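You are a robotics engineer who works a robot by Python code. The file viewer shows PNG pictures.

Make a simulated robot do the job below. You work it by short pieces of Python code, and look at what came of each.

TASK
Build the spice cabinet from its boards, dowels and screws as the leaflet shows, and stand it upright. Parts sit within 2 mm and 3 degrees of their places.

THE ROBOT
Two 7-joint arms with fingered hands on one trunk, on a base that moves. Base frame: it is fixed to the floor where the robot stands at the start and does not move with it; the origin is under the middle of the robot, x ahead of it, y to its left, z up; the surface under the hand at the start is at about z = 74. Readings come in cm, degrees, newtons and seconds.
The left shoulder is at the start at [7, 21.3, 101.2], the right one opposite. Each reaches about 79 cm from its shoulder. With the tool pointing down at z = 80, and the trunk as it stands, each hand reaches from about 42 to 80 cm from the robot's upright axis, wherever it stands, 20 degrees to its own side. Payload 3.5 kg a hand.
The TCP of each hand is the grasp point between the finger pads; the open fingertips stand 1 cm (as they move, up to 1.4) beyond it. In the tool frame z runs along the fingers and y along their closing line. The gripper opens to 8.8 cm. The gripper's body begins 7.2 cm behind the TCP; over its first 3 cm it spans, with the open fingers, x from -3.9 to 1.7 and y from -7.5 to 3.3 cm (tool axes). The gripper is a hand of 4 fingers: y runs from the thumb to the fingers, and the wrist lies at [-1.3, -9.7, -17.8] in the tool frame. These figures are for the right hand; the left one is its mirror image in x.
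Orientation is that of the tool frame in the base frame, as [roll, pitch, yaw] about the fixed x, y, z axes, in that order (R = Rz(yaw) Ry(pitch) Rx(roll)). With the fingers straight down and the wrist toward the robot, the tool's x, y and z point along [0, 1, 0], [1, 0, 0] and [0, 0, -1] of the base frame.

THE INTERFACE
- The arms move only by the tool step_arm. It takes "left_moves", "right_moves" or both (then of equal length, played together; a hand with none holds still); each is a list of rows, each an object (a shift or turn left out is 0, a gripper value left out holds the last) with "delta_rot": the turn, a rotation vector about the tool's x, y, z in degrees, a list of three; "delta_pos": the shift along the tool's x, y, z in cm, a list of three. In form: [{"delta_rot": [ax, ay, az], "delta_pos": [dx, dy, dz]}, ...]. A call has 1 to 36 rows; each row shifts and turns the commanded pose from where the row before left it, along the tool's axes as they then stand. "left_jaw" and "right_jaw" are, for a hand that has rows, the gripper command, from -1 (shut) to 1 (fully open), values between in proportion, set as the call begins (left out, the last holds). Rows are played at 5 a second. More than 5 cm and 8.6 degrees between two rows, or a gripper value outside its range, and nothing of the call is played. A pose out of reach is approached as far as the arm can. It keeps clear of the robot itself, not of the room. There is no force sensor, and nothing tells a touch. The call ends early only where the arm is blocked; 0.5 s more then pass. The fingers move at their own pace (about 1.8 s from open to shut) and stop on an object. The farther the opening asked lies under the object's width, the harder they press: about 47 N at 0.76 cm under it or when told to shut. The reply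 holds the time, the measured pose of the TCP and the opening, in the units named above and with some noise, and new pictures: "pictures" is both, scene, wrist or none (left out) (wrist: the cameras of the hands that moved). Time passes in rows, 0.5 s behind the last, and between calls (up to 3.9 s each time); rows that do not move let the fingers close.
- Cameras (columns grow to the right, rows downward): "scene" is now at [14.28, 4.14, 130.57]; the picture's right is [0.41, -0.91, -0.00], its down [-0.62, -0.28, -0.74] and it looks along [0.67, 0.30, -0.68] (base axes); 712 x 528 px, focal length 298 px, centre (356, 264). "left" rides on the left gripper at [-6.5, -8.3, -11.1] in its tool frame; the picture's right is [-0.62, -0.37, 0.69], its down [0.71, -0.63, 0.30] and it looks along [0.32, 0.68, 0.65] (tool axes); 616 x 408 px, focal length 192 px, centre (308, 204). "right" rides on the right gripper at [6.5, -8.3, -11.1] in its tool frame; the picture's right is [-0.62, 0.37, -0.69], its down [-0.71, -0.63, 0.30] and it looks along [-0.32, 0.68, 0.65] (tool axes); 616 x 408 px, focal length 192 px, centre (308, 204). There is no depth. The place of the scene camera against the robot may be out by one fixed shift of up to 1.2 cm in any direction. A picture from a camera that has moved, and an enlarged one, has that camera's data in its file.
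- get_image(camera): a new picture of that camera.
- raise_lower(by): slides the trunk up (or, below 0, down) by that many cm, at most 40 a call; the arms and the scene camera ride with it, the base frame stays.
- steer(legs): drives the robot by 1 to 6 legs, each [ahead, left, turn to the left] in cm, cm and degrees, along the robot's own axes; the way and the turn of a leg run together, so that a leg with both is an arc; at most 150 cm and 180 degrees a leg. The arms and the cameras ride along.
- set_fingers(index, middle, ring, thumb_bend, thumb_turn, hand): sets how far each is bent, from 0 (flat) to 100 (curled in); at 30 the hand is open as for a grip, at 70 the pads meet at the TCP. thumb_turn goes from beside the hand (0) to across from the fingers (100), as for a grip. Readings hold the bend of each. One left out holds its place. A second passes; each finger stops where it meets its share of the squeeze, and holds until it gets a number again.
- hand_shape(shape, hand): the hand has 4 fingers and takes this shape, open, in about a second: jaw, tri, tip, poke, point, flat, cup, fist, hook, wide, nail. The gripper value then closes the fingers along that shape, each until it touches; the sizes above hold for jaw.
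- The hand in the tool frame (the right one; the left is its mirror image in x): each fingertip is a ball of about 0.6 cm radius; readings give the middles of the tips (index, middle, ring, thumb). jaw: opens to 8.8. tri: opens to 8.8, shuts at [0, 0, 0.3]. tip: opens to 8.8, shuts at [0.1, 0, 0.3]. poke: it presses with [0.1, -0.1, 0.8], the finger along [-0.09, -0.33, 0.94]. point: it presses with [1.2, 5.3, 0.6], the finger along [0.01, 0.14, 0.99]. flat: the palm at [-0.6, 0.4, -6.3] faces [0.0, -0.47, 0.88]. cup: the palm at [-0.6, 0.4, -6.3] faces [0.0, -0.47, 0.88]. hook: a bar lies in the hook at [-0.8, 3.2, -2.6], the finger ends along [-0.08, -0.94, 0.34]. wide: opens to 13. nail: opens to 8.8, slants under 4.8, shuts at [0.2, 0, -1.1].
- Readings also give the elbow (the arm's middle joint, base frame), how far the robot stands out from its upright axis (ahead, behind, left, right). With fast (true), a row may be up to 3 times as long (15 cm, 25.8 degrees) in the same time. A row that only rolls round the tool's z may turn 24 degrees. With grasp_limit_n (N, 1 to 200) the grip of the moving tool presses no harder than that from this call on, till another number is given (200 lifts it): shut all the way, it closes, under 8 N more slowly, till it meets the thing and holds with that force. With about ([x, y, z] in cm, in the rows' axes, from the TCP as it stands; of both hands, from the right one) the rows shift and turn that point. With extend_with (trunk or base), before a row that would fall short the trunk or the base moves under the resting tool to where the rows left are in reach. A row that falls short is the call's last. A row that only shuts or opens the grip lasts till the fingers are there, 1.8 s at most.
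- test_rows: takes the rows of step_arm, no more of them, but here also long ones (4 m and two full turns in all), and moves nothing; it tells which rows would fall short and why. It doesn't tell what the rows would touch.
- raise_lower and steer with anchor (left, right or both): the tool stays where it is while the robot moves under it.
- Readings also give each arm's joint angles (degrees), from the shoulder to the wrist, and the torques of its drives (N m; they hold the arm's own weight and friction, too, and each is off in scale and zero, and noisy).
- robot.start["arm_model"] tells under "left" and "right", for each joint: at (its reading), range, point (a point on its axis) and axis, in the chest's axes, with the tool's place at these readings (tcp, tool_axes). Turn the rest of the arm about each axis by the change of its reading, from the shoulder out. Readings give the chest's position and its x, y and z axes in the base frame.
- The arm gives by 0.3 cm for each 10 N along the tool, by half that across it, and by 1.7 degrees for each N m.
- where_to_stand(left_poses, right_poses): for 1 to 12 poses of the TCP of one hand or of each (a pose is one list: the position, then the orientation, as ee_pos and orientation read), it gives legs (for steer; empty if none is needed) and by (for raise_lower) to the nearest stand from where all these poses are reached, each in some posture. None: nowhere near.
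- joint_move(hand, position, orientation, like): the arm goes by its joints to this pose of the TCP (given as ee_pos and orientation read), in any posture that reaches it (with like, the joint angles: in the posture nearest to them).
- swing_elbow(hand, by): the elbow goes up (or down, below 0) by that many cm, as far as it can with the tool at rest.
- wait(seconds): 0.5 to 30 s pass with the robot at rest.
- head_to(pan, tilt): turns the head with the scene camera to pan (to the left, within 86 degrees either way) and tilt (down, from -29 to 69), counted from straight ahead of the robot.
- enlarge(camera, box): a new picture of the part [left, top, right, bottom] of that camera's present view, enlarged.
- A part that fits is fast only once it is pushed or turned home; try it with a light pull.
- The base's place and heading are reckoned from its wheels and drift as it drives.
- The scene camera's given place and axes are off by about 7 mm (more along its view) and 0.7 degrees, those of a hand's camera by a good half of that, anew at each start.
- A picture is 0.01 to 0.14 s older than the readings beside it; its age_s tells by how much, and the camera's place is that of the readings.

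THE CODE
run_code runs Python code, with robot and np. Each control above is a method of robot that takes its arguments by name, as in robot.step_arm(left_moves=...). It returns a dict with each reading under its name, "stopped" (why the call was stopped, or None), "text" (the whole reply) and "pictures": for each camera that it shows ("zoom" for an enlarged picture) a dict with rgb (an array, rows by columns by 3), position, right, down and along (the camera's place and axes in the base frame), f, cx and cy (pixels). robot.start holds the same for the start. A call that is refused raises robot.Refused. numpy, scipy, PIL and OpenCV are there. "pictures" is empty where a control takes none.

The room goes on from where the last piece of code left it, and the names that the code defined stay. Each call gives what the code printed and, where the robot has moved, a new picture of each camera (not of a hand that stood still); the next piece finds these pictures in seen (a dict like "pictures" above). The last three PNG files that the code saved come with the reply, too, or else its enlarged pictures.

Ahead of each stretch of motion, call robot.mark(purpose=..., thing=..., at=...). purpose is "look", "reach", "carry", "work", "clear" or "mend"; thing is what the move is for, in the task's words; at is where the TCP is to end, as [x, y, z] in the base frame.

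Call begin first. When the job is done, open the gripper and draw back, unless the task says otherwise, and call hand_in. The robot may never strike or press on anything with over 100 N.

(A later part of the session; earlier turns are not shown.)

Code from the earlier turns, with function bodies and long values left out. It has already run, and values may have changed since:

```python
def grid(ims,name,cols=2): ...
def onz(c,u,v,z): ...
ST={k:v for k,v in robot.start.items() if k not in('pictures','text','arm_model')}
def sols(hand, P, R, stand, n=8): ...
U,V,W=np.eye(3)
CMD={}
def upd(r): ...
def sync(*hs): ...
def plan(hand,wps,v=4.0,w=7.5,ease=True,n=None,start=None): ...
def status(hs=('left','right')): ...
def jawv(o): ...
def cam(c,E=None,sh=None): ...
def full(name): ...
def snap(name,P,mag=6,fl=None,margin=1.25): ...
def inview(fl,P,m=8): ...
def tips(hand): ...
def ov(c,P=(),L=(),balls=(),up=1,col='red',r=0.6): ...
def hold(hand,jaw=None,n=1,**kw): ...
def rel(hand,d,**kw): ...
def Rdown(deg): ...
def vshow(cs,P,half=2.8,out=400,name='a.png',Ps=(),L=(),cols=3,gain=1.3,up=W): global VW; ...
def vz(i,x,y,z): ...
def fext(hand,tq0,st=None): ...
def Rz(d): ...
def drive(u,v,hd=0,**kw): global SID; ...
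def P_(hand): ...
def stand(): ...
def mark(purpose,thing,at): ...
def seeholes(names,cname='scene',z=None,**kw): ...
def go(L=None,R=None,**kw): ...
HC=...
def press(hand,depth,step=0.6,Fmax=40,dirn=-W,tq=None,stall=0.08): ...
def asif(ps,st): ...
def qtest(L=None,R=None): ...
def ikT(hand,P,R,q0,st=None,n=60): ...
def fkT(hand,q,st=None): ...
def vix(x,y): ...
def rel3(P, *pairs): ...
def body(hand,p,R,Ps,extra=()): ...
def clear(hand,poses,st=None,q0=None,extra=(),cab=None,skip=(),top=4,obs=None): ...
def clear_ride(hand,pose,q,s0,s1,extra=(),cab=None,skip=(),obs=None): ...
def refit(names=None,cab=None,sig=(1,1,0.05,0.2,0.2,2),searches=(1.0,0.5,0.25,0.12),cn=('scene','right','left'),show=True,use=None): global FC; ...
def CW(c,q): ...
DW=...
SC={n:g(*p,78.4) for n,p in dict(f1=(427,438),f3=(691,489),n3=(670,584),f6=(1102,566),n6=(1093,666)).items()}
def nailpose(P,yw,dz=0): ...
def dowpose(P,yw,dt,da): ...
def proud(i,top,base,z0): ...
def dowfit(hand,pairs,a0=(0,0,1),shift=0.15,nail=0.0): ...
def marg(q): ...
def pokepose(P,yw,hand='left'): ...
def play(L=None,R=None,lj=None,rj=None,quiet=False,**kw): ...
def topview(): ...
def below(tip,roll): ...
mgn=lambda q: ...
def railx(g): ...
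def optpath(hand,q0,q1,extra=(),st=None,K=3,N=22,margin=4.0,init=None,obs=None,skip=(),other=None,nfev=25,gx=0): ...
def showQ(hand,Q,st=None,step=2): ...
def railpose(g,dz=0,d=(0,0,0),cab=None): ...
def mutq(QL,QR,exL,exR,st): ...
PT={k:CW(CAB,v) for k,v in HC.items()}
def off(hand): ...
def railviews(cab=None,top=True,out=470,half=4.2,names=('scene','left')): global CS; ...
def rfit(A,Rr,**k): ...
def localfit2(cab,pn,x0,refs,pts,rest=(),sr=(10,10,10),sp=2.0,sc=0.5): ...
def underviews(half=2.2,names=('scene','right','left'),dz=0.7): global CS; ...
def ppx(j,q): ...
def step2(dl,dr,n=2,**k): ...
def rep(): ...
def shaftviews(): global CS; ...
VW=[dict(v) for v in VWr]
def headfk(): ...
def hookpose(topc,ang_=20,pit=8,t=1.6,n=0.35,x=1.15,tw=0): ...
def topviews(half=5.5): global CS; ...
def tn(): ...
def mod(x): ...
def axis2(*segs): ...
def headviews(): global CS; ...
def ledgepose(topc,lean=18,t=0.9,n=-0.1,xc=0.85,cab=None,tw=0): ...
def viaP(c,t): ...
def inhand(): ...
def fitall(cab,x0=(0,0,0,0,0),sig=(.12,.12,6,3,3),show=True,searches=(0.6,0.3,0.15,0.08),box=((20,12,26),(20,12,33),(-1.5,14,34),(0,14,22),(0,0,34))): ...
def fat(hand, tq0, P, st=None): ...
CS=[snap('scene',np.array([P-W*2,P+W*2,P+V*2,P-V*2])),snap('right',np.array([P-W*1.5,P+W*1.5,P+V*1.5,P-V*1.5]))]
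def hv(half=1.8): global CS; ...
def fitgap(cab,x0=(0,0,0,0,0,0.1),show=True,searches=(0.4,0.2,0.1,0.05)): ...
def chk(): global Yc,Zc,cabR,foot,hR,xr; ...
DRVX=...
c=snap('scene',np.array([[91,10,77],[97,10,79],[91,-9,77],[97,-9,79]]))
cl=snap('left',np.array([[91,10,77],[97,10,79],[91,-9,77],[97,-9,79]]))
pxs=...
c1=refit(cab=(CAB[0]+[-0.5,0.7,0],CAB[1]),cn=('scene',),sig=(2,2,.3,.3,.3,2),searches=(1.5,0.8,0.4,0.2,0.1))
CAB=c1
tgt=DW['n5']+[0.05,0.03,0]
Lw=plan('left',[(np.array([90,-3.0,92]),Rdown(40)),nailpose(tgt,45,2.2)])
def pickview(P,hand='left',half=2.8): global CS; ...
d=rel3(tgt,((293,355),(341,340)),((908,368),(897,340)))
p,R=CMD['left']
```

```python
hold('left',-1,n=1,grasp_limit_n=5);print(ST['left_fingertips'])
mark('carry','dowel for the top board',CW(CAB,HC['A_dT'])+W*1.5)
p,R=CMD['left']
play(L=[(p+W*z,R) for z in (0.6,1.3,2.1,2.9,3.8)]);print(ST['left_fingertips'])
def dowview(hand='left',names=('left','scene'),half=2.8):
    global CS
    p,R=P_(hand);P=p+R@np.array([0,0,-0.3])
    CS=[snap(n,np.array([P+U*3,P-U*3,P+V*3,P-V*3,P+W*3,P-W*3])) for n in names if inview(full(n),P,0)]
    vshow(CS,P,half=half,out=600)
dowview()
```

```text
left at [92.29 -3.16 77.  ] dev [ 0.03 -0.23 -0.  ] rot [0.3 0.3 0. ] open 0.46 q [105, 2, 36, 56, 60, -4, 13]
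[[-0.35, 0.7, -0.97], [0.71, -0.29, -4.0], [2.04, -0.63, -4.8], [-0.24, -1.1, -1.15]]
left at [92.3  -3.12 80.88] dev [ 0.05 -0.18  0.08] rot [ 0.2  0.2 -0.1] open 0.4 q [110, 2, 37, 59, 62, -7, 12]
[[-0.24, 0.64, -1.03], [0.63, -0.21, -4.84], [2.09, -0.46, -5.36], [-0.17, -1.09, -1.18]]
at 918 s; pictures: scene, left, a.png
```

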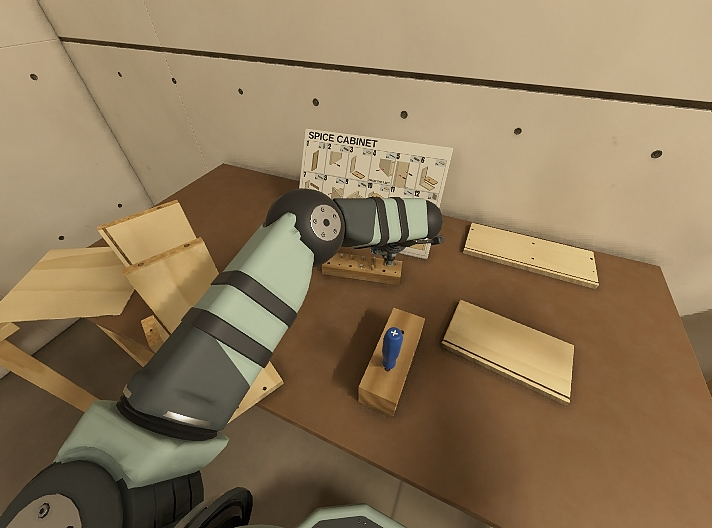

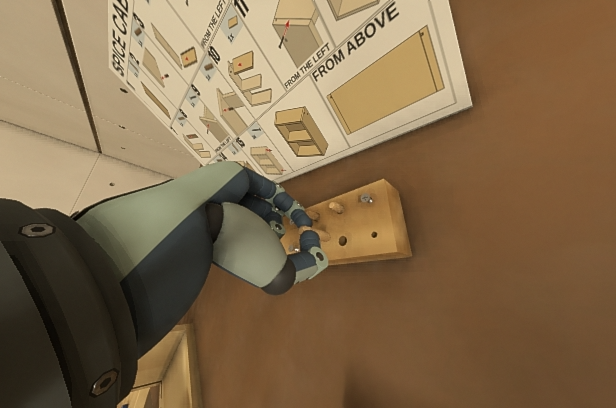

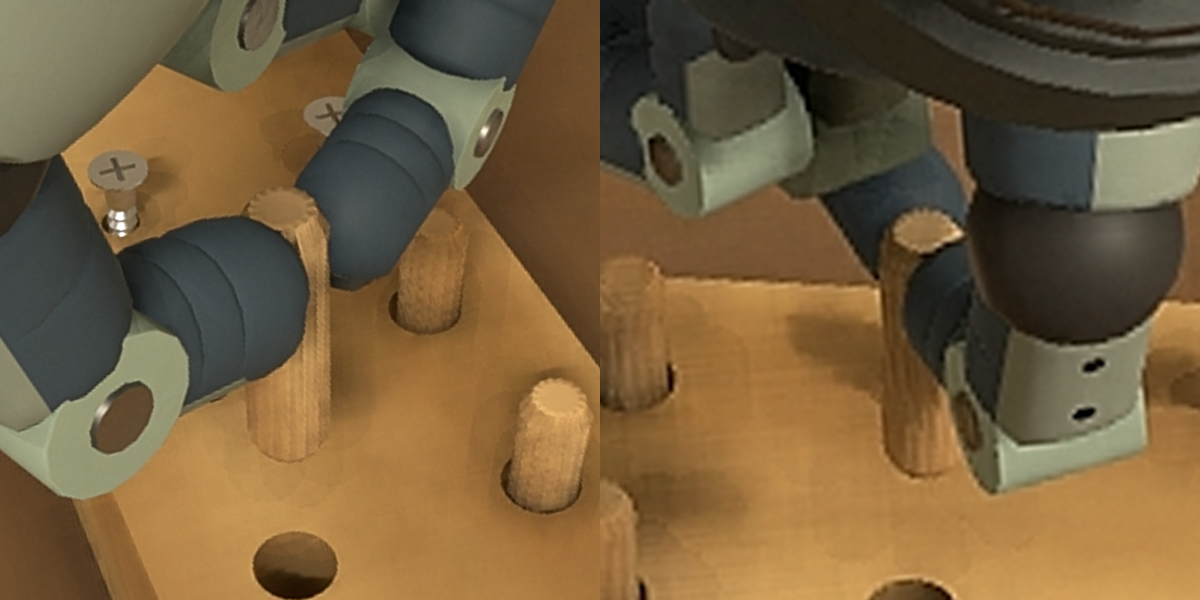

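```python
dt,da=dowfit('left',[((281,208),(287,432)),((928,230),(922,447))])
dT=CW(CAB,HC['A_dT']);st=stand()
for SI in [(27,-44,35,104),(26,-42,30,104),(24,-44,35,104)]:
  for yw in (30,40):
    ins=dowpose(dT-W*0.8,yw,dt,da);s=sols('left',*ins,SI,n=5);print(SI,yw,[(a[0],a[1].astype(int).tolist()) for a in s[:2]])
    q,e=ikT('left',*ins,[122,8,11,120,30,31,28],SI);clear('left',[ins],st=SI,q0=q,skip=('A','table'))
    eye=np.array([SI[0],SI[1],0])+Rz(SI[2])@np.array([13.5,4,0])+W*133.5
    B,r,n=body('left',*ins,fkT('left',q,SI)[2]);dd=eye-dT;dd/=np.linalg.norm(dd);t=np.maximum((B-dT)@dd,0);e=np.linalg.norm(B-dT-np.outer(t,dd),axis=1)-r;print('   sight',[(round(float(e[i]),1),n[i]) for i in np.argsort(e)[:4]])
```

```text
tip [-0.27 -0.13  1.37] axis [-0.01  0.04  1.  ] tilt world 2.3 free 2.48 shifts [-0.23 -0.07 -0.07  0.21] maxres 0.6
(27, -44, 35, 104) 30 [(33, [113, 54, 50, 111, 43, 21, -45]), (28, [131, 5, -13, 112, -15, 15, -15])]
left ikerr 0.0 [(1.3, 'rail', 'palm2', 0), (11.5, 'shelf', 'hand', 0), (11.7, 'block', 'cam', 0), (13.9, 'blue', 'cam', 0)] q [133, 24, 4, 113, 6, 15, -26]
   sight [(-1.2, 'cam'), (-0.4, 'tcp'), (0.0, 'hand'), (1.0, 'palm')]
(27, -44, 35, 104) 40 [(33, [110, 52, 55, 111, 51, 26, -32]), (28, [132, 5, -7, 114, -3, 17, -3])]
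left ikerr 0.0 [(1.7, 'rail', 'palm', 0), (10.3, 'block', 'cam', 0), (11.7, 'shelf', 'hand', 0), (12.3, 'blue', 'cam', 0)] q [132, 23, 9, 114, 16, 18, -13]
   sight [(-0.4, 'tcp'), (-0.1, 'hand'), (0.3, 'cam'), (0.7, 'palm')]
(26, -42, 30, 104) 30 [(27, [116, 59, 48, 117, 46, 25, -41]), (26, [133, 5, -17, 118, -16, 19, -13])]
left ikerr 0.0 [(1.3, 'rail', 'palm2', 0), (11.5, 'shelf', 'hand', 0), (11.7, 'block', 'cam', 0), (13.9, 'blue', 'cam', 0)] q [136, 25, 0, 119, 5, 19, -23]
   sight [(-1.0, 'cam'), (-0.4, 'tcp'), (-0.0, 'hand'), (0.9, 'palm')]
(26, -42, 30, 104) 40 [(25, [134, 5, -11, 119, -4, 20, 0]), (25, [105, 59, 63, 116, 59, 30, -28])]
left ikerr 0.0 [(1.7, 'rail', 'palm', 0), (10.3, 'block', 'cam', 0), (11.7, 'shelf', 'hand', 0), (12.3, 'blue', 'cam', 0)] q [135, 24, 6, 120, 17, 22, -9]
   sight [(-0.4, 'tcp'), (-0.1, 'hand'), (0.4, 'cam'), (0.6, 'palm')]
(24, -44, 35, 104) 30 [(27, [130, 4, -8, 107, -10, 12, -12]), (26, [88, 55, 86, 103, 58, 26, -53])]
left ikerr 0.0 [(1.3, 'rail', 'palm2', 0), (11.5, 'shelf', 'hand', 0), (11.7, 'block', 'cam', 0), (13.9, 'blue', 'cam', 0)] q [130, 22, 9, 108, 9, 12, -24]
   sight [(-0.8, 'cam'), (-0.4, 'tcp'), (0.0, 'hand'), (1.0, 'palm')]
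(24, -44, 35, 104) 40 [(38, [114, 43, 47, 106, 46, 22, -28]), (28, [130, 5, -3, 108, 1, 13, -1])]
left ikerr 0.0 [(1.7, 'rail', 'palm', 0), (10.3, 'block', 'cam', 0), (11.7, 'shelf', 'hand', 0), (12.3, 'blue', 'cam', 0)] q [129, 21, 14, 109, 19, 15, -12]
   sight [(-0.4, 'tcp'), (-0.0, 'hand'), (0.7, 'palm'), (0.8, 'cam')]
at 918 s; pictures: none, as the robot has not moved
```

```python
SI=(26,-43,33,st[3])
pre=dowpose(dT+np.array([2.5,-3,8]),45,dt,da);g=asif([pre],SI)[0];print(g[0])
Lw=plan('left',[(CMD['left'][0]+np.array([-2,0.5,3]),None),g],v=3)
q=clear('left',Lw)
clear_ride('left',g,q,st,SI);clear_ride('right',CMD['right'],np.array(ST['right_joint angles']),st,SI,extra=DRVX)
print(qtest(Lw))
```

```text
[77.69 -0.61 85.22]
left ikerr 0.0 [(2.4, 'rack', 'tcp', 0), (3.9, 'blue', 'cam', 7), (5.9, 'leaf', 'hand', 0), (7.1, 'table', 'tcp', 0)] q [137, 32, 35, 117, 49, 11, -4]
left ride [(3.6, 'blue', 'cam', 3), (5.7, 'rail', 'palm', 13), (8.4, 'A', 'tcp', 13), (9.8, 'block', 'tcp', 0)]
right ride [(9.8, 'top', 'shaft', 13), (11.1, 'table', 'shaft', 13), (30.0, 'leaf', 'hand', 13), (32.0, 'block', 'drv', 13)]
(True, 'every row is in reach ')
at 918 s; pictures: scene
```

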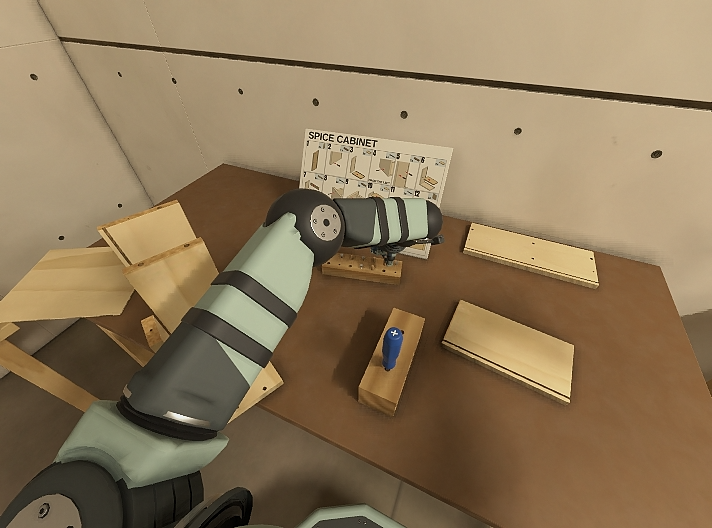

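```python
g=(g[0]+W*4,g[1])
Lw=plan('left',[(CMD['left'][0]+np.array([-2,0.5,3.5]),None),g],v=3)
go(L=Lw)
drive(*SI[:3]);status(['left'])
c1=refit(cab=CAB,cn=('scene',),sig=(2,2,.3,.3,.3,2),searches=(1.5,0.8,0.4,0.2,0.1));print(c1[0]-CAB[0])
```

```text
left at [77.8  -0.76 89.17] dev [ 0.11 -0.15 -0.05] rot [ 0.3 -0.   0. ] open 0.39 q [140, 35, 42, 116, 57, 6, -5]
stand [ 26.12 -42.8   31.81 104.07] None
left at [57.47  3.08 89.18] dev [ 0.02 -0.26 -0.04] rot [0.3 0.  0.1] open 0.39 q [140, 34, 42, 116, 57, 6, -5]
fit [72.64 34.17 75.75 -0.19  0.1  -0.87] n 317 inl 236 edges 22 sd [0.03 0.03 0.03 0.08 0.06 0.05] shift 
yaw -26.19
[ 1.36 -0.86 -0.15]
at 922 s; pictures: scene, right, left, a.png
```

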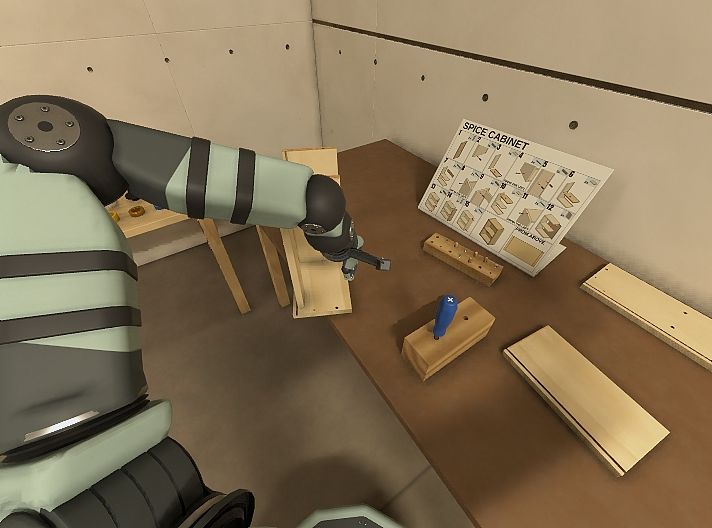

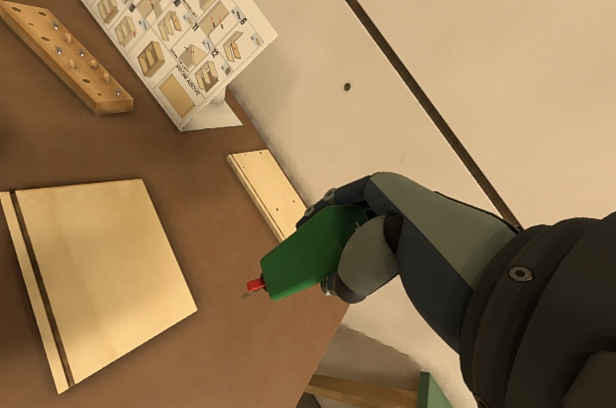

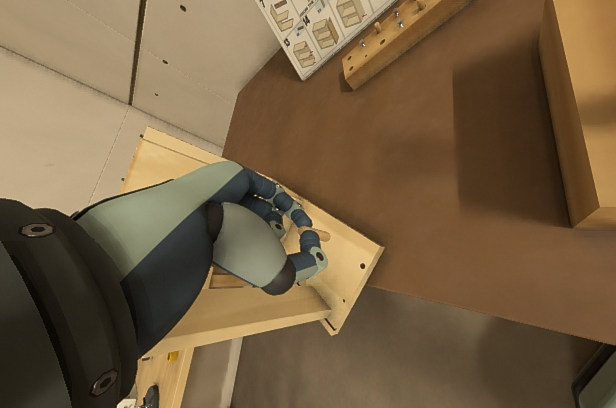

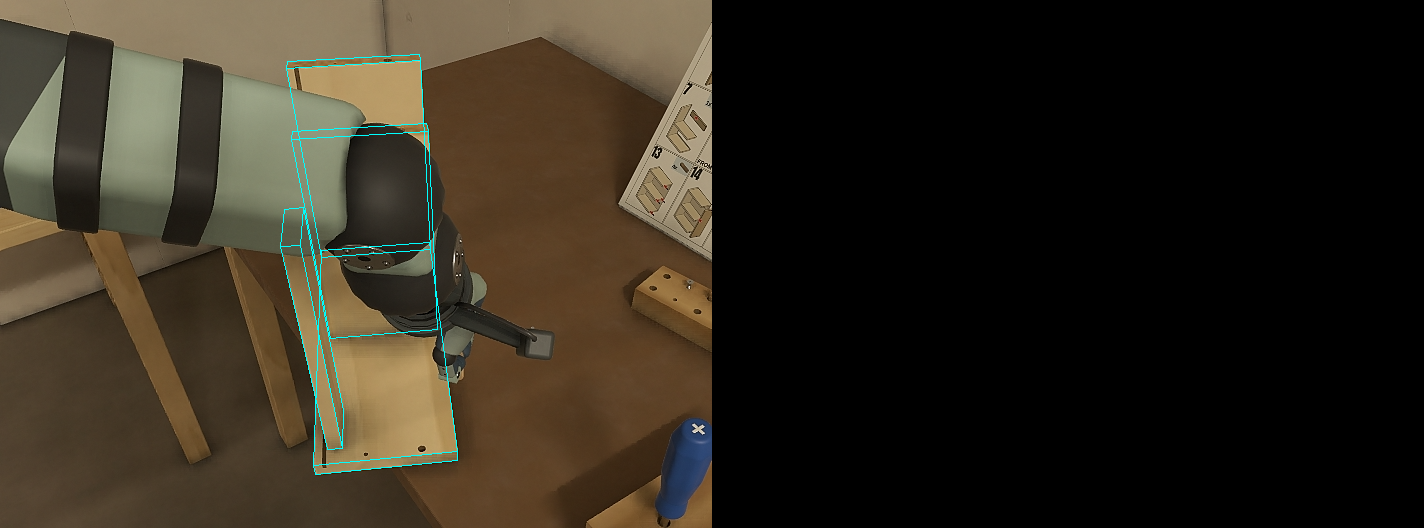

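```python
CAB=c1;PT['A_dT']=CW(CAB,HC['A_dT']);PT['A_dT'][2]=75.6
hs=seeholes(['A_dT'],'scene');hl=seeholes(['A_dT'],'left');print(PT['A_dT'],hs,hl)
H=(hs['A_dT']+hl['A_dT'])/2
tgtp=dowpose(H+W*1.1,48,dt,da)
Lw=plan('left',[(tgtp[0]+np.array([0.8,-1,3.5]),tgtp[1]),tgtp],v=3)
clear('left',Lw,skip=('A','table'));print(qtest(Lw))
```

```text
[54.85  5.87 75.6 ] {'A_dT': array([54.93,  5.98, 75.6 ])} {'A_dT': array([54.77,  6.4 , 75.6 ])}
left ikerr 0.0 [(1.7, 'rail', 'palm', 5), (8.3, 'blue', 'cam', 1), (9.7, 'block', 'cam', 5), (11.6, 'shelf', 'hand', 5)] q [125, 40, 35, 115, 48, 23, -8]
(True, 'every row is in reach ')
at 922 s; pictures: scene, 3265_zoom.png, 3267_zoom.png
```

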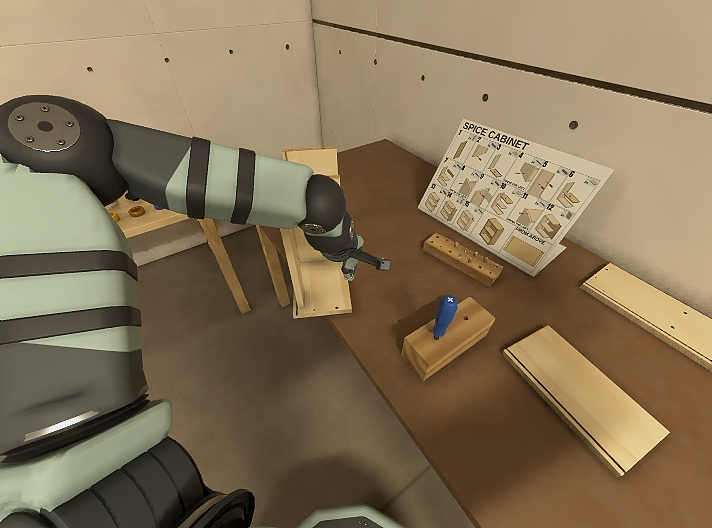

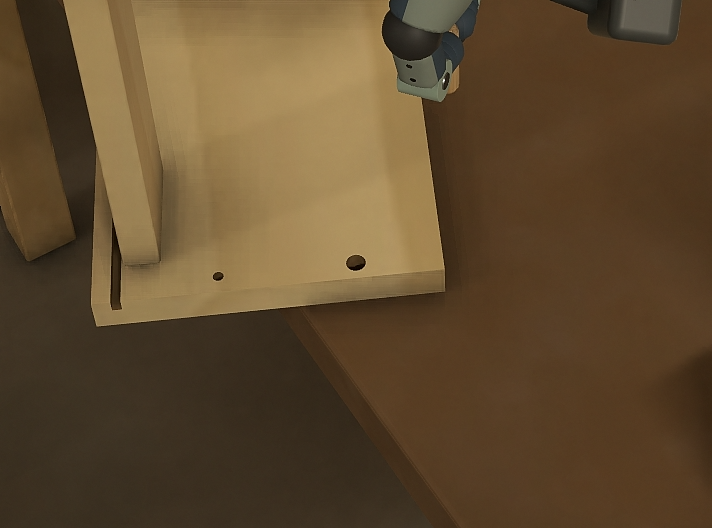

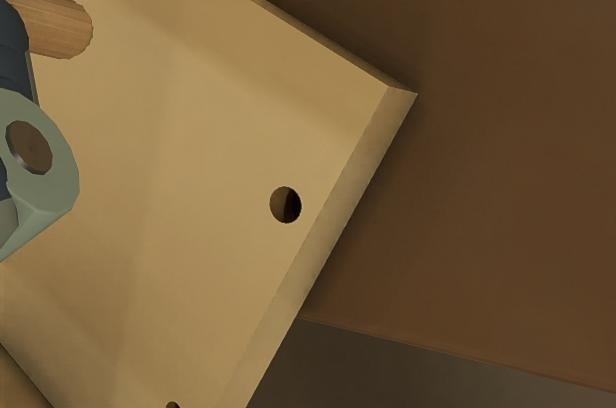

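```python
tgtp=dowpose(H+W*1.0,37,dt,da)
Lw=plan('left',[(tgtp[0]+np.array([0.8,-1,3.5]),tgtp[1]),tgtp],v=3)
clear('left',Lw,skip=('A','table'));go(L=Lw)
dowview(half=3.0)
```

```text
left ikerr 0.0 [(1.4, 'rail', 'palm', 5), (8.8, 'blue', 'cam', 0), (10.8, 'block', 'cam', 5), (11.4, 'shelf', 'hand', 5)] q [123, 48, 39, 115, 45, 22, -27]
left at [54.62  6.33 77.97] dev [-0.23 -0.17  0.  ] rot [0.1 0.1 0. ] open 0.39 q [128, 44, 32, 116, 40, 21, -24]
at 924 s; pictures: scene, left, a.png
```

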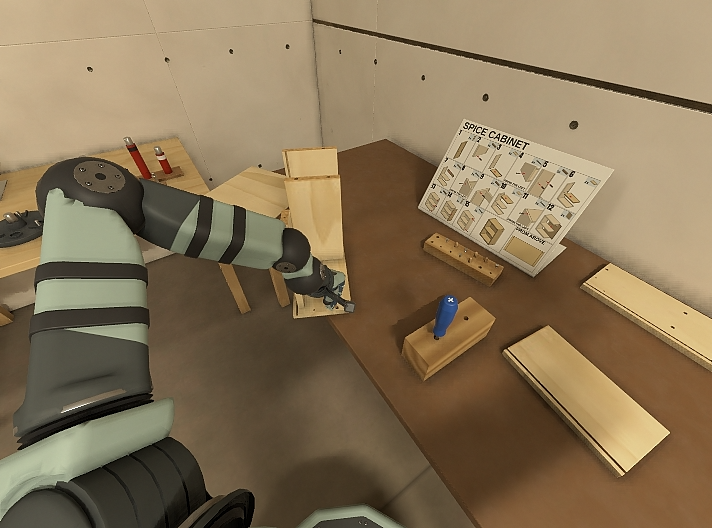

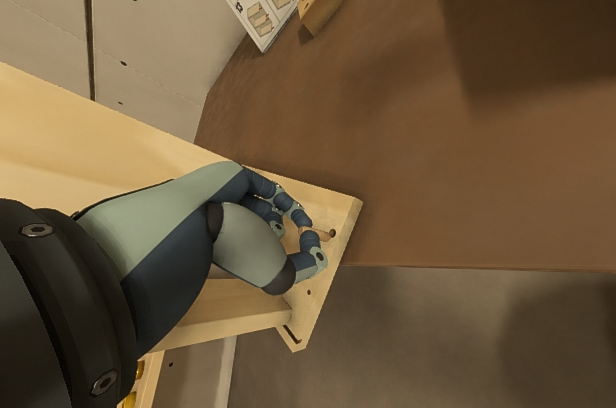

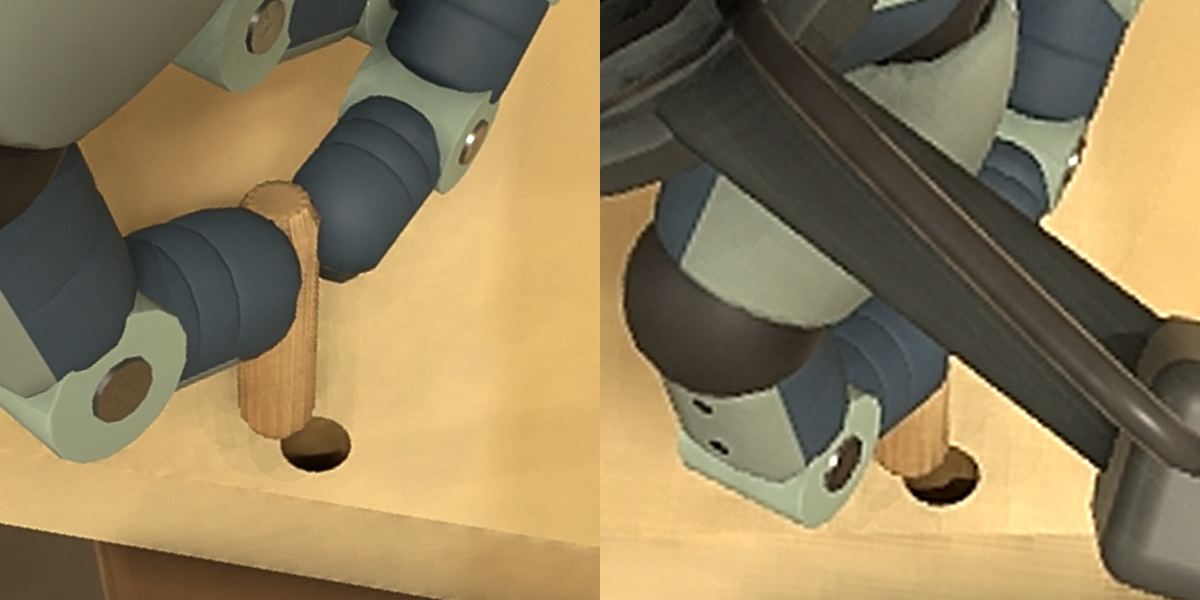

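```python
def tipoff(pairs,ztip,zhole):
    ds=[]
    for a,b in pairs:
        i=vix(*a);A1=vz(i,*a,ztip);B1=vz(i,*b,zhole);ds.append(B1-A1);print(VW[i]['src'],A1,B1,B1-A1)
    return ds
p,R=P_('left');zt_=(p+R@dt)[2]
ds=tipoff([((275,413),(316,444)),((912,450),(942,476))],zt_,75.58)
d=ds[0]*0.7+ds[1]*0.3
pc,Rc_=CMD['left'];go(L=plan('left',[pc+d*[1,1,0.3],pc+d+W*0.3],n=3));dowview(half=2.2)
```

```text
left [54.35  6.3  76.6 ] [54.88  6.55 75.58] [ 0.53  0.25 -1.02]
scene [54.47  5.72 76.6 ] [54.94  5.97 75.58] [ 0.47  0.26 -1.02]
left at [55.2   6.6  77.26] dev [-0.15 -0.14  0.01] rot [0.  0.2 0.1] open 0.39 q [126, 43, 32, 114, 39, 21, -24]
at 925 s; pictures: scene, left, a.png
```

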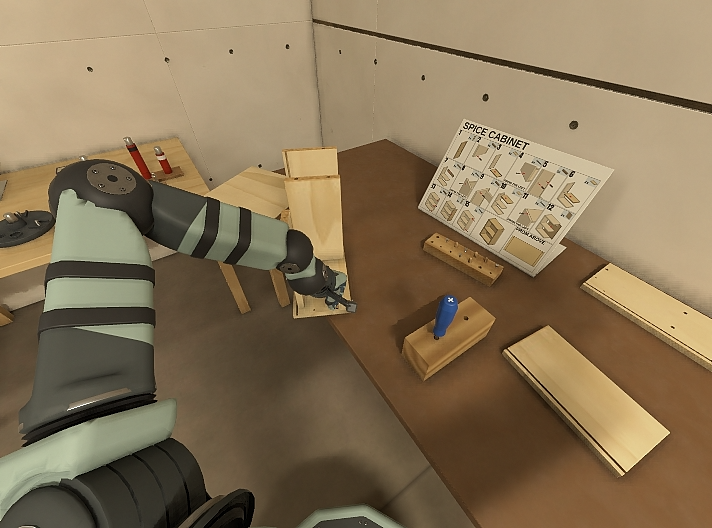

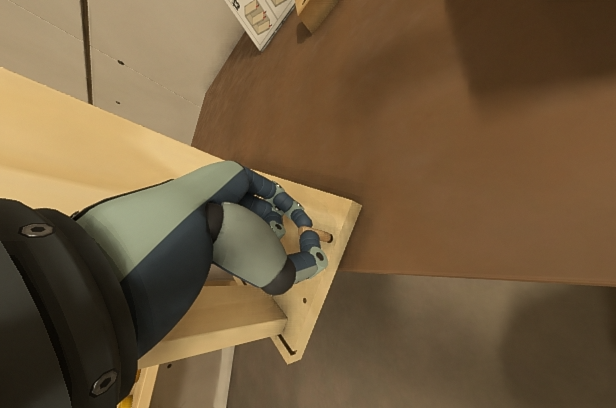

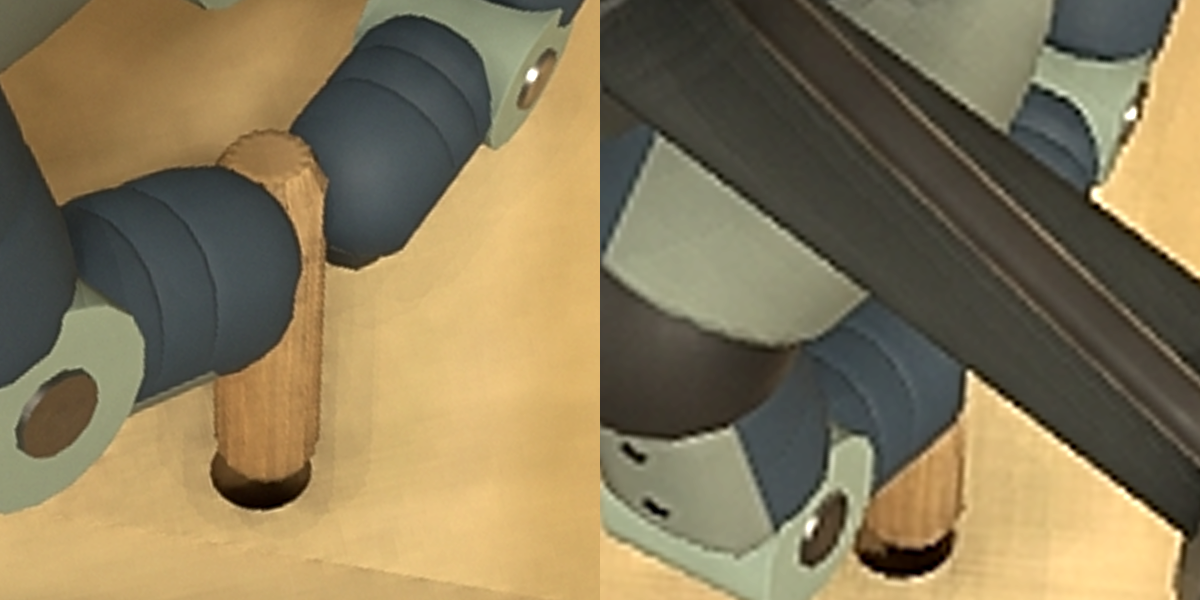

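```python
pc,Rc_=CMD['left'];dd=-VW[0]['M'][:,0]*0.04
tq=np.array(ST['left_joint torques'])
go(L=plan('left',[pc+dd-W*0.4,pc+dd-W*0.95],n=3,ease=False));print(fext('left',tq),ST['left_fingertips']);dowview(half=2.2)
```

```text
left at [55.2   6.56 76.5 ] dev [-0.12 -0.2   0.2 ] rot [0.1 0.1 0.2] open 0.43 q [124, 44, 33, 114, 38, 22, -25]
[-0.4  -0.28  2.81] [[-0.36, 0.66, -1.11], [0.63, -0.21, -4.84], [2.2, -0.38, -5.43], [-0.24, -1.11, -1.22]]
at 926 s; pictures: scene, left, a.png
```

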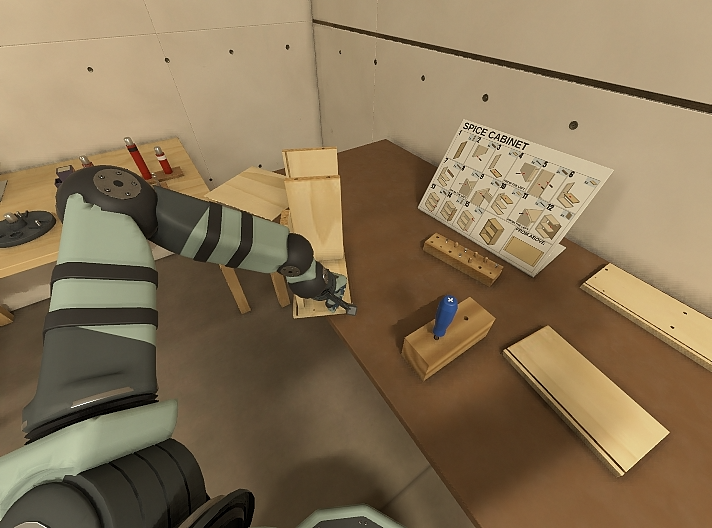

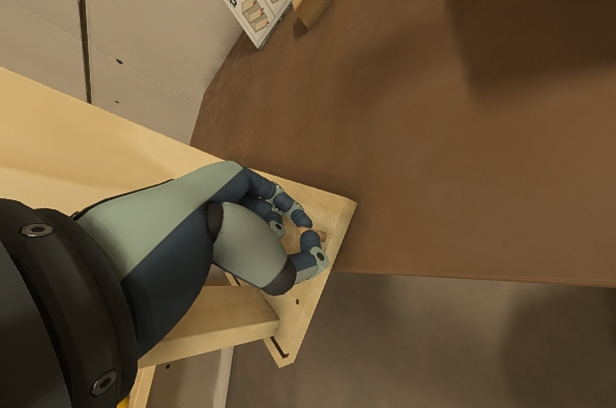

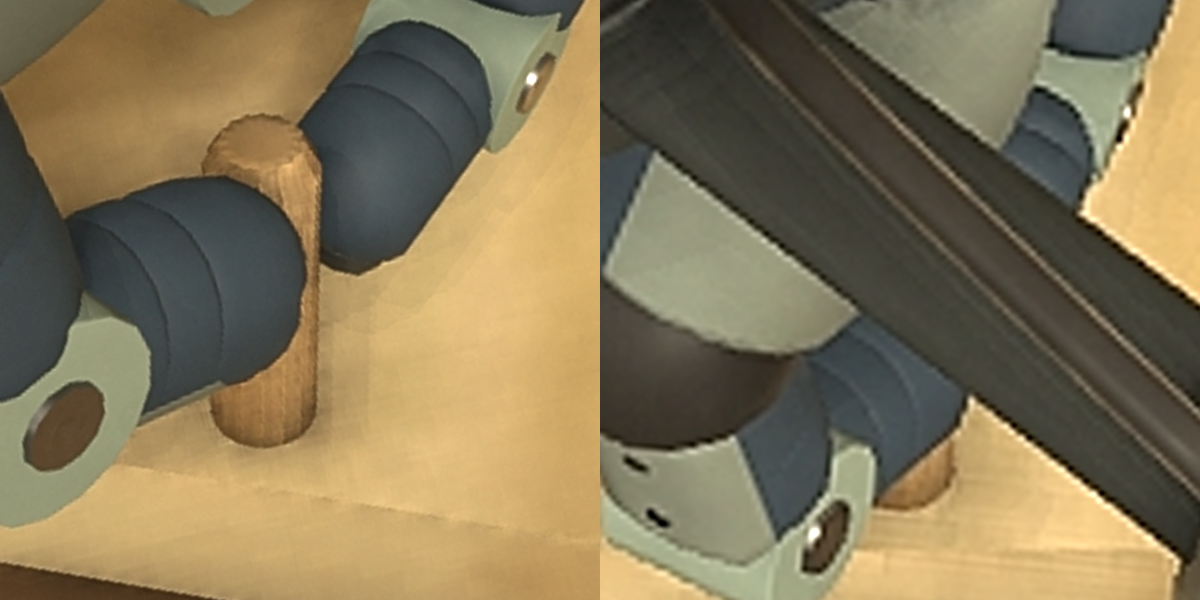

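```python
rel('left',-W*0.35,n=2,quiet=True);print(fext('left',tq))
p,R=P_('left');Hd=(p+R@dt)*[1,1,0]+[0.05,0,0];print(Hd)
hold('left',jawv(2.4),n=3,quiet=True)
topd=Hd+W*78.3
pk=pokepose(topd+W*2.0,45);print(pk[0])
Lw=plan('left',[(CMD['left'][0]+W*2.2,None),(pk[0]+W*0.5,pk[1])],v=2.5)
clear('left',Lw+[pokepose(topd-W*0.7,45)],skip=('A','table'))
mark('work','dowel for the top board',pokepose(topd-W*0.7,45)[0])
go(L=Lw)
CS=[snap(n,np.array([topd+U*3,topd-U*3,topd+V*3,topd-V*3,topd+W*3,topd-W*3])) for n in ('left','scene')];vshow(CS,topd-W*0.5,half=3,out=600)
```

```text
[ 0.29 -0.63  2.72]
[55.2   6.24  0.  ]
[54.84  6.19 81.1 ]
left ikerr 0.0 [(1.3, 'rail', 'palm', 2), (9.6, 'block', 'cam', 6), (10.9, 'shelf', 'hand', 0), (11.7, 'blue', 'cam', 0)] q [115, 58, 40, 128, 29, 57, -31]
left at [54.85  6.22 81.57] dev [ 0.    0.03 -0.03] rot [0.3 0.1 0.1] open 2.41 q [129, 50, 31, 130, 36, 53, -15]
at 931 s; pictures: scene, left, a.png
```

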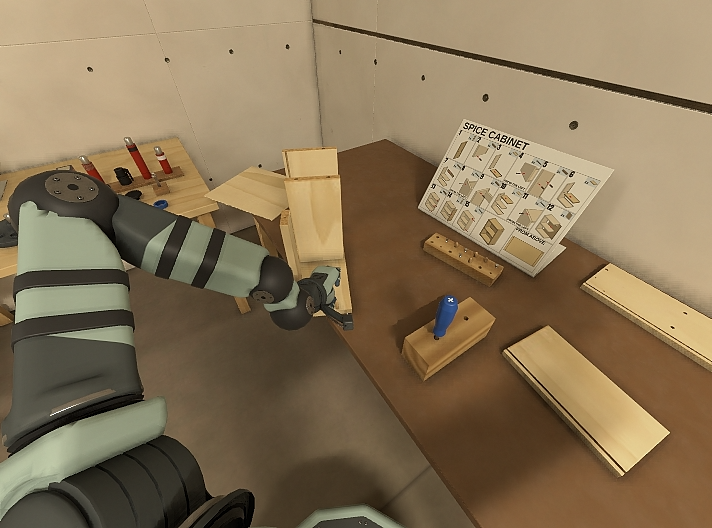

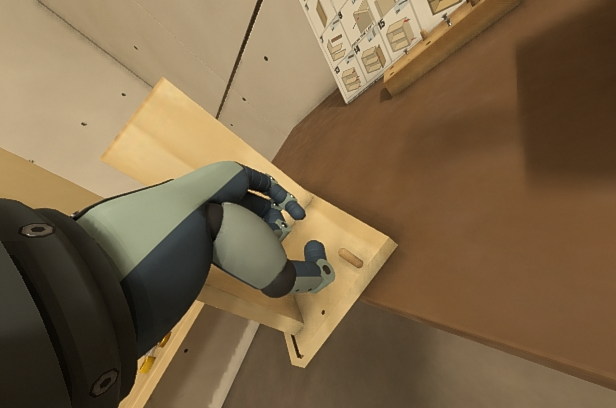

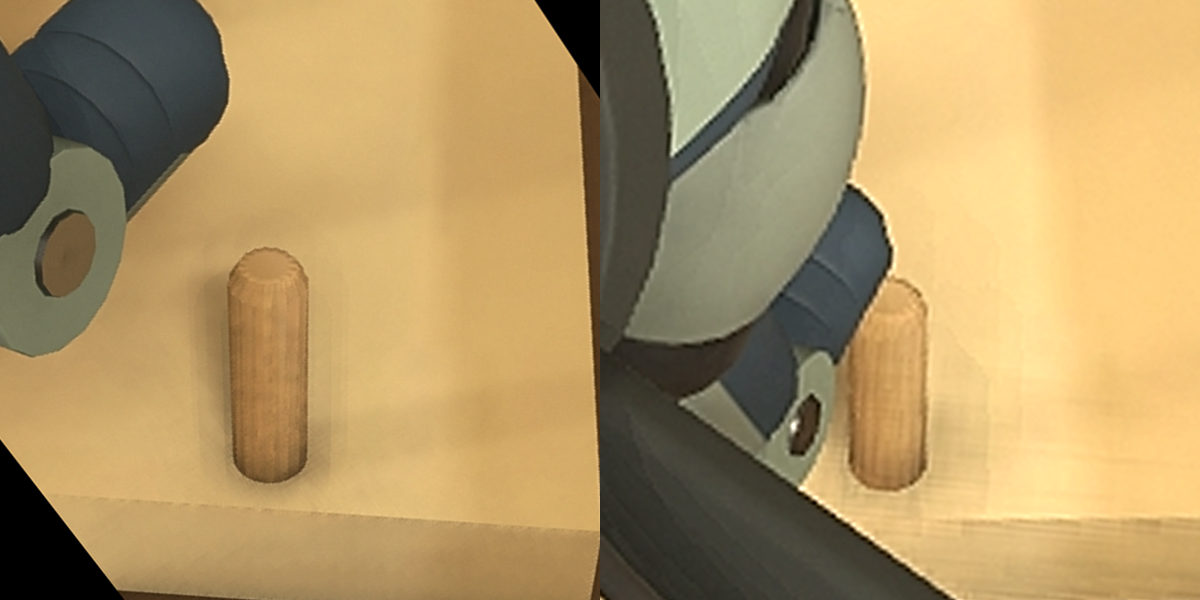

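```python
proud(0,(268,265),(270,459),75.58);proud(1,(891,297),(888,464),75.58)
upd(robot.hand_shape(shape='poke',hand='left'));print(ST['left_fingertips'])
go(L=plan('left',[pokepose(topd+W*0.7,45)],n=3),grasp_limit_n=200)
def pokeview(P,hand='left',names=('left','scene')):
    global CS
    CS=[snap(n,np.array([P+U*3,P-U*3,P+V*3,P-V*3,P+W*3,P-W*3])) for n in names];vshow(CS,P,half=2.5,out=600)
    tp=tips(hand)[[0]];grid([ov(dict(v,rgb=np.clip(v['rgb']*1.3,0,255).astype(np.uint8)),P=[P],balls=tp) for v in VW],'a.png',len(VW));print('tip',tp)
pokeview(topd)
```

```text
base [54.87  6.27 75.58] proud 2.75
base [54.92  5.94 75.58] proud 2.76
[[-0.2, 0.28, 0.27], [0.66, -0.28, -3.79], [2.11, -0.64, -4.03], [-0.9, 0.16, -3.23]]
left at [54.77  6.1  79.74] dev [-0.07 -0.1  -0.06] rot [0.3 0.1 0.1] open 0.0 q [125, 50, 30, 130, 32, 56, -19]
tip [[55.04  6.09 79.5 ]]
at 933 s; pictures: scene, left, a.png
```

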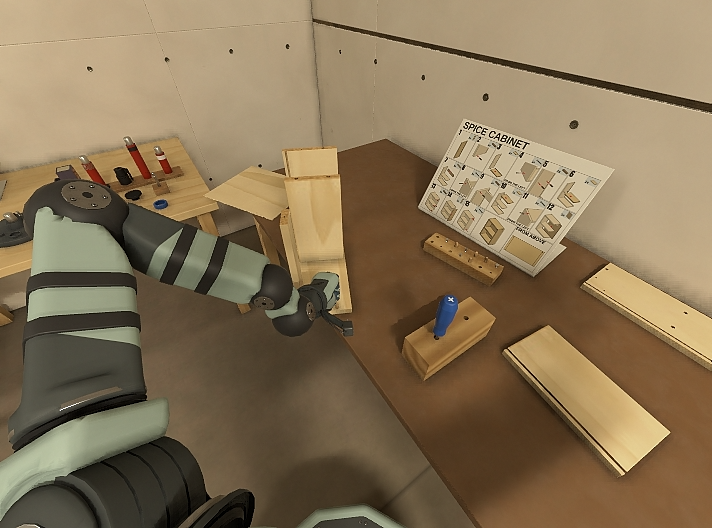

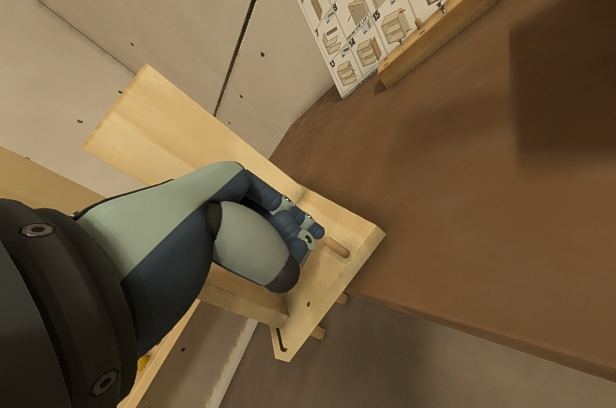

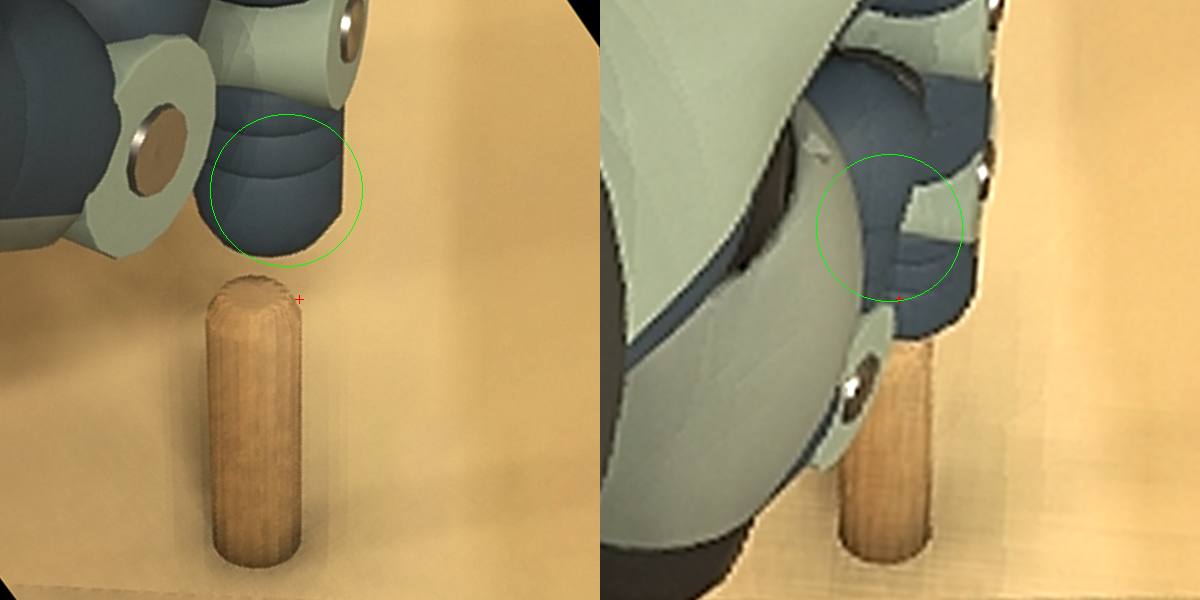

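```python
dd=-VW[0]['M'][:,0]*0.12
p,R=CMD['left'];play(L=plan('left',[p+dd-W*0.4],n=1),quiet=True);tq=np.array(ST['left_joint torques'])
play(L=plan('left',[p+dd-W*1.5],n=3,ease=False),quiet=True);print(tips('left')[0],fext('left',tq))
press('left',1.0,step=0.5,Fmax=27,tq=tq);print(tips('left')[0]);pokeview(topd-W*0.7)
```

```text
[54.85  6.13 78.45] [-2.7   0.4   8.97]
  travel 0.25 F [-4.81  0.32 14.45] [-0.18, 0.03, 0.3]
  travel 0.58 F [-4.63  1.06 18.75] [-0.18, 0.03, 0.3]
[55.01  6.15 77.86]
tip [[55.01  6.15 77.86]]
at 936 s; pictures: scene, left, a.png
```

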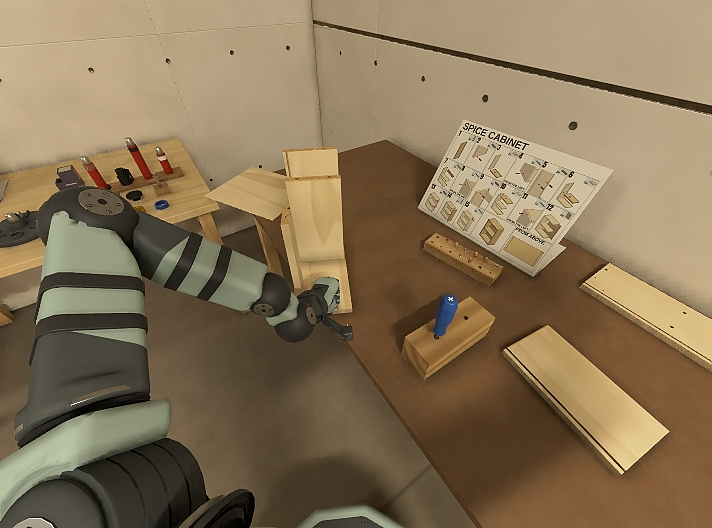

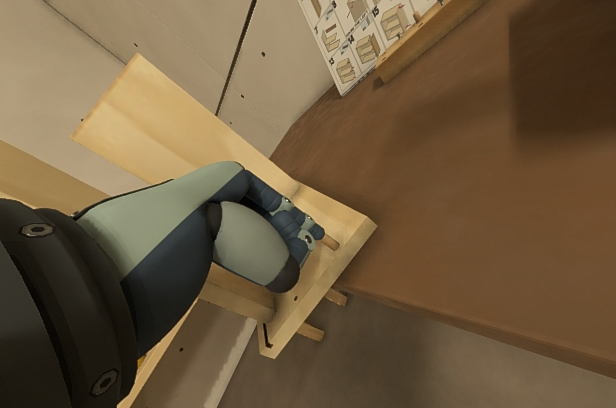

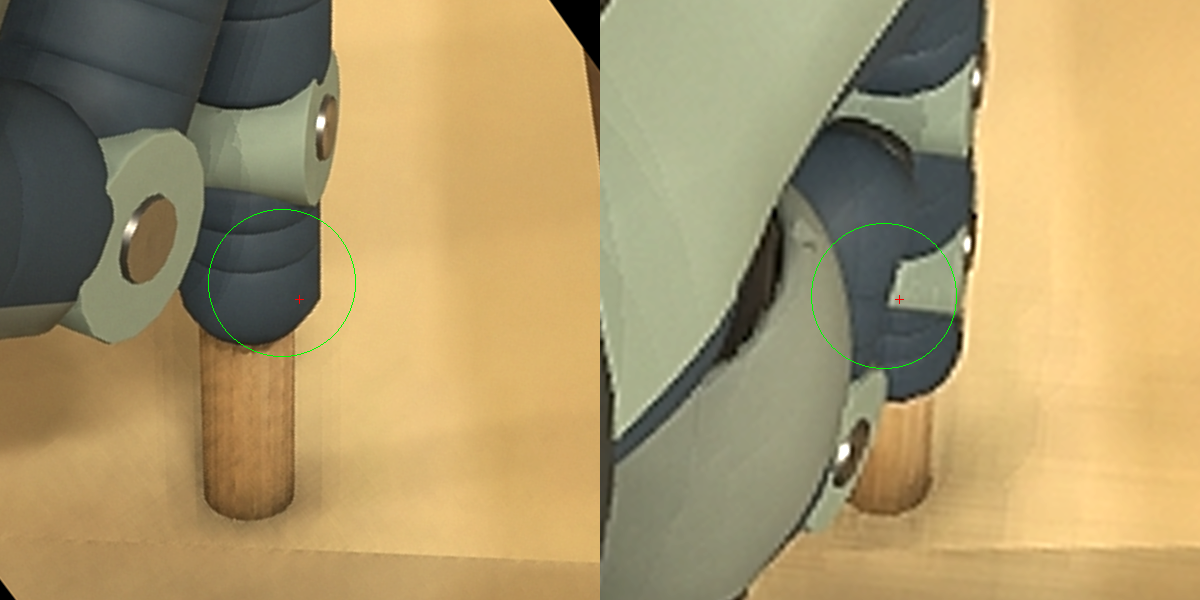

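```python
press('left',0.5,step=0.5,Fmax=35,tq=tq);print(tips('left')[0])
mark('clear','dowel for the top board',CMD['left'][0]+W*6)
rel('left',np.array([0.5,-0.8,6.0]),v=2.5)
CS=[snap(n,np.array([topd+U*3,topd-U*3,topd+V*3,topd-V*3,topd+W*2,topd-W*4])) for n in ('left','scene')];vshow(CS,topd-W*1.5,half=2.5,out=600)
```

```text
travel 0.04 F [-6.12  1.44 26.47] [-0.19, 0.0, 0.21]
[54.99  6.13 77.89]
left at [55.26  5.22 82.85] dev [ 0.03 -0.22  0.05] rot [0.1 0.  0.1] open 0.0 q [129, 48, 34, 132, 44, 52, -8]
at 938 s; pictures: scene, left, a.png
```

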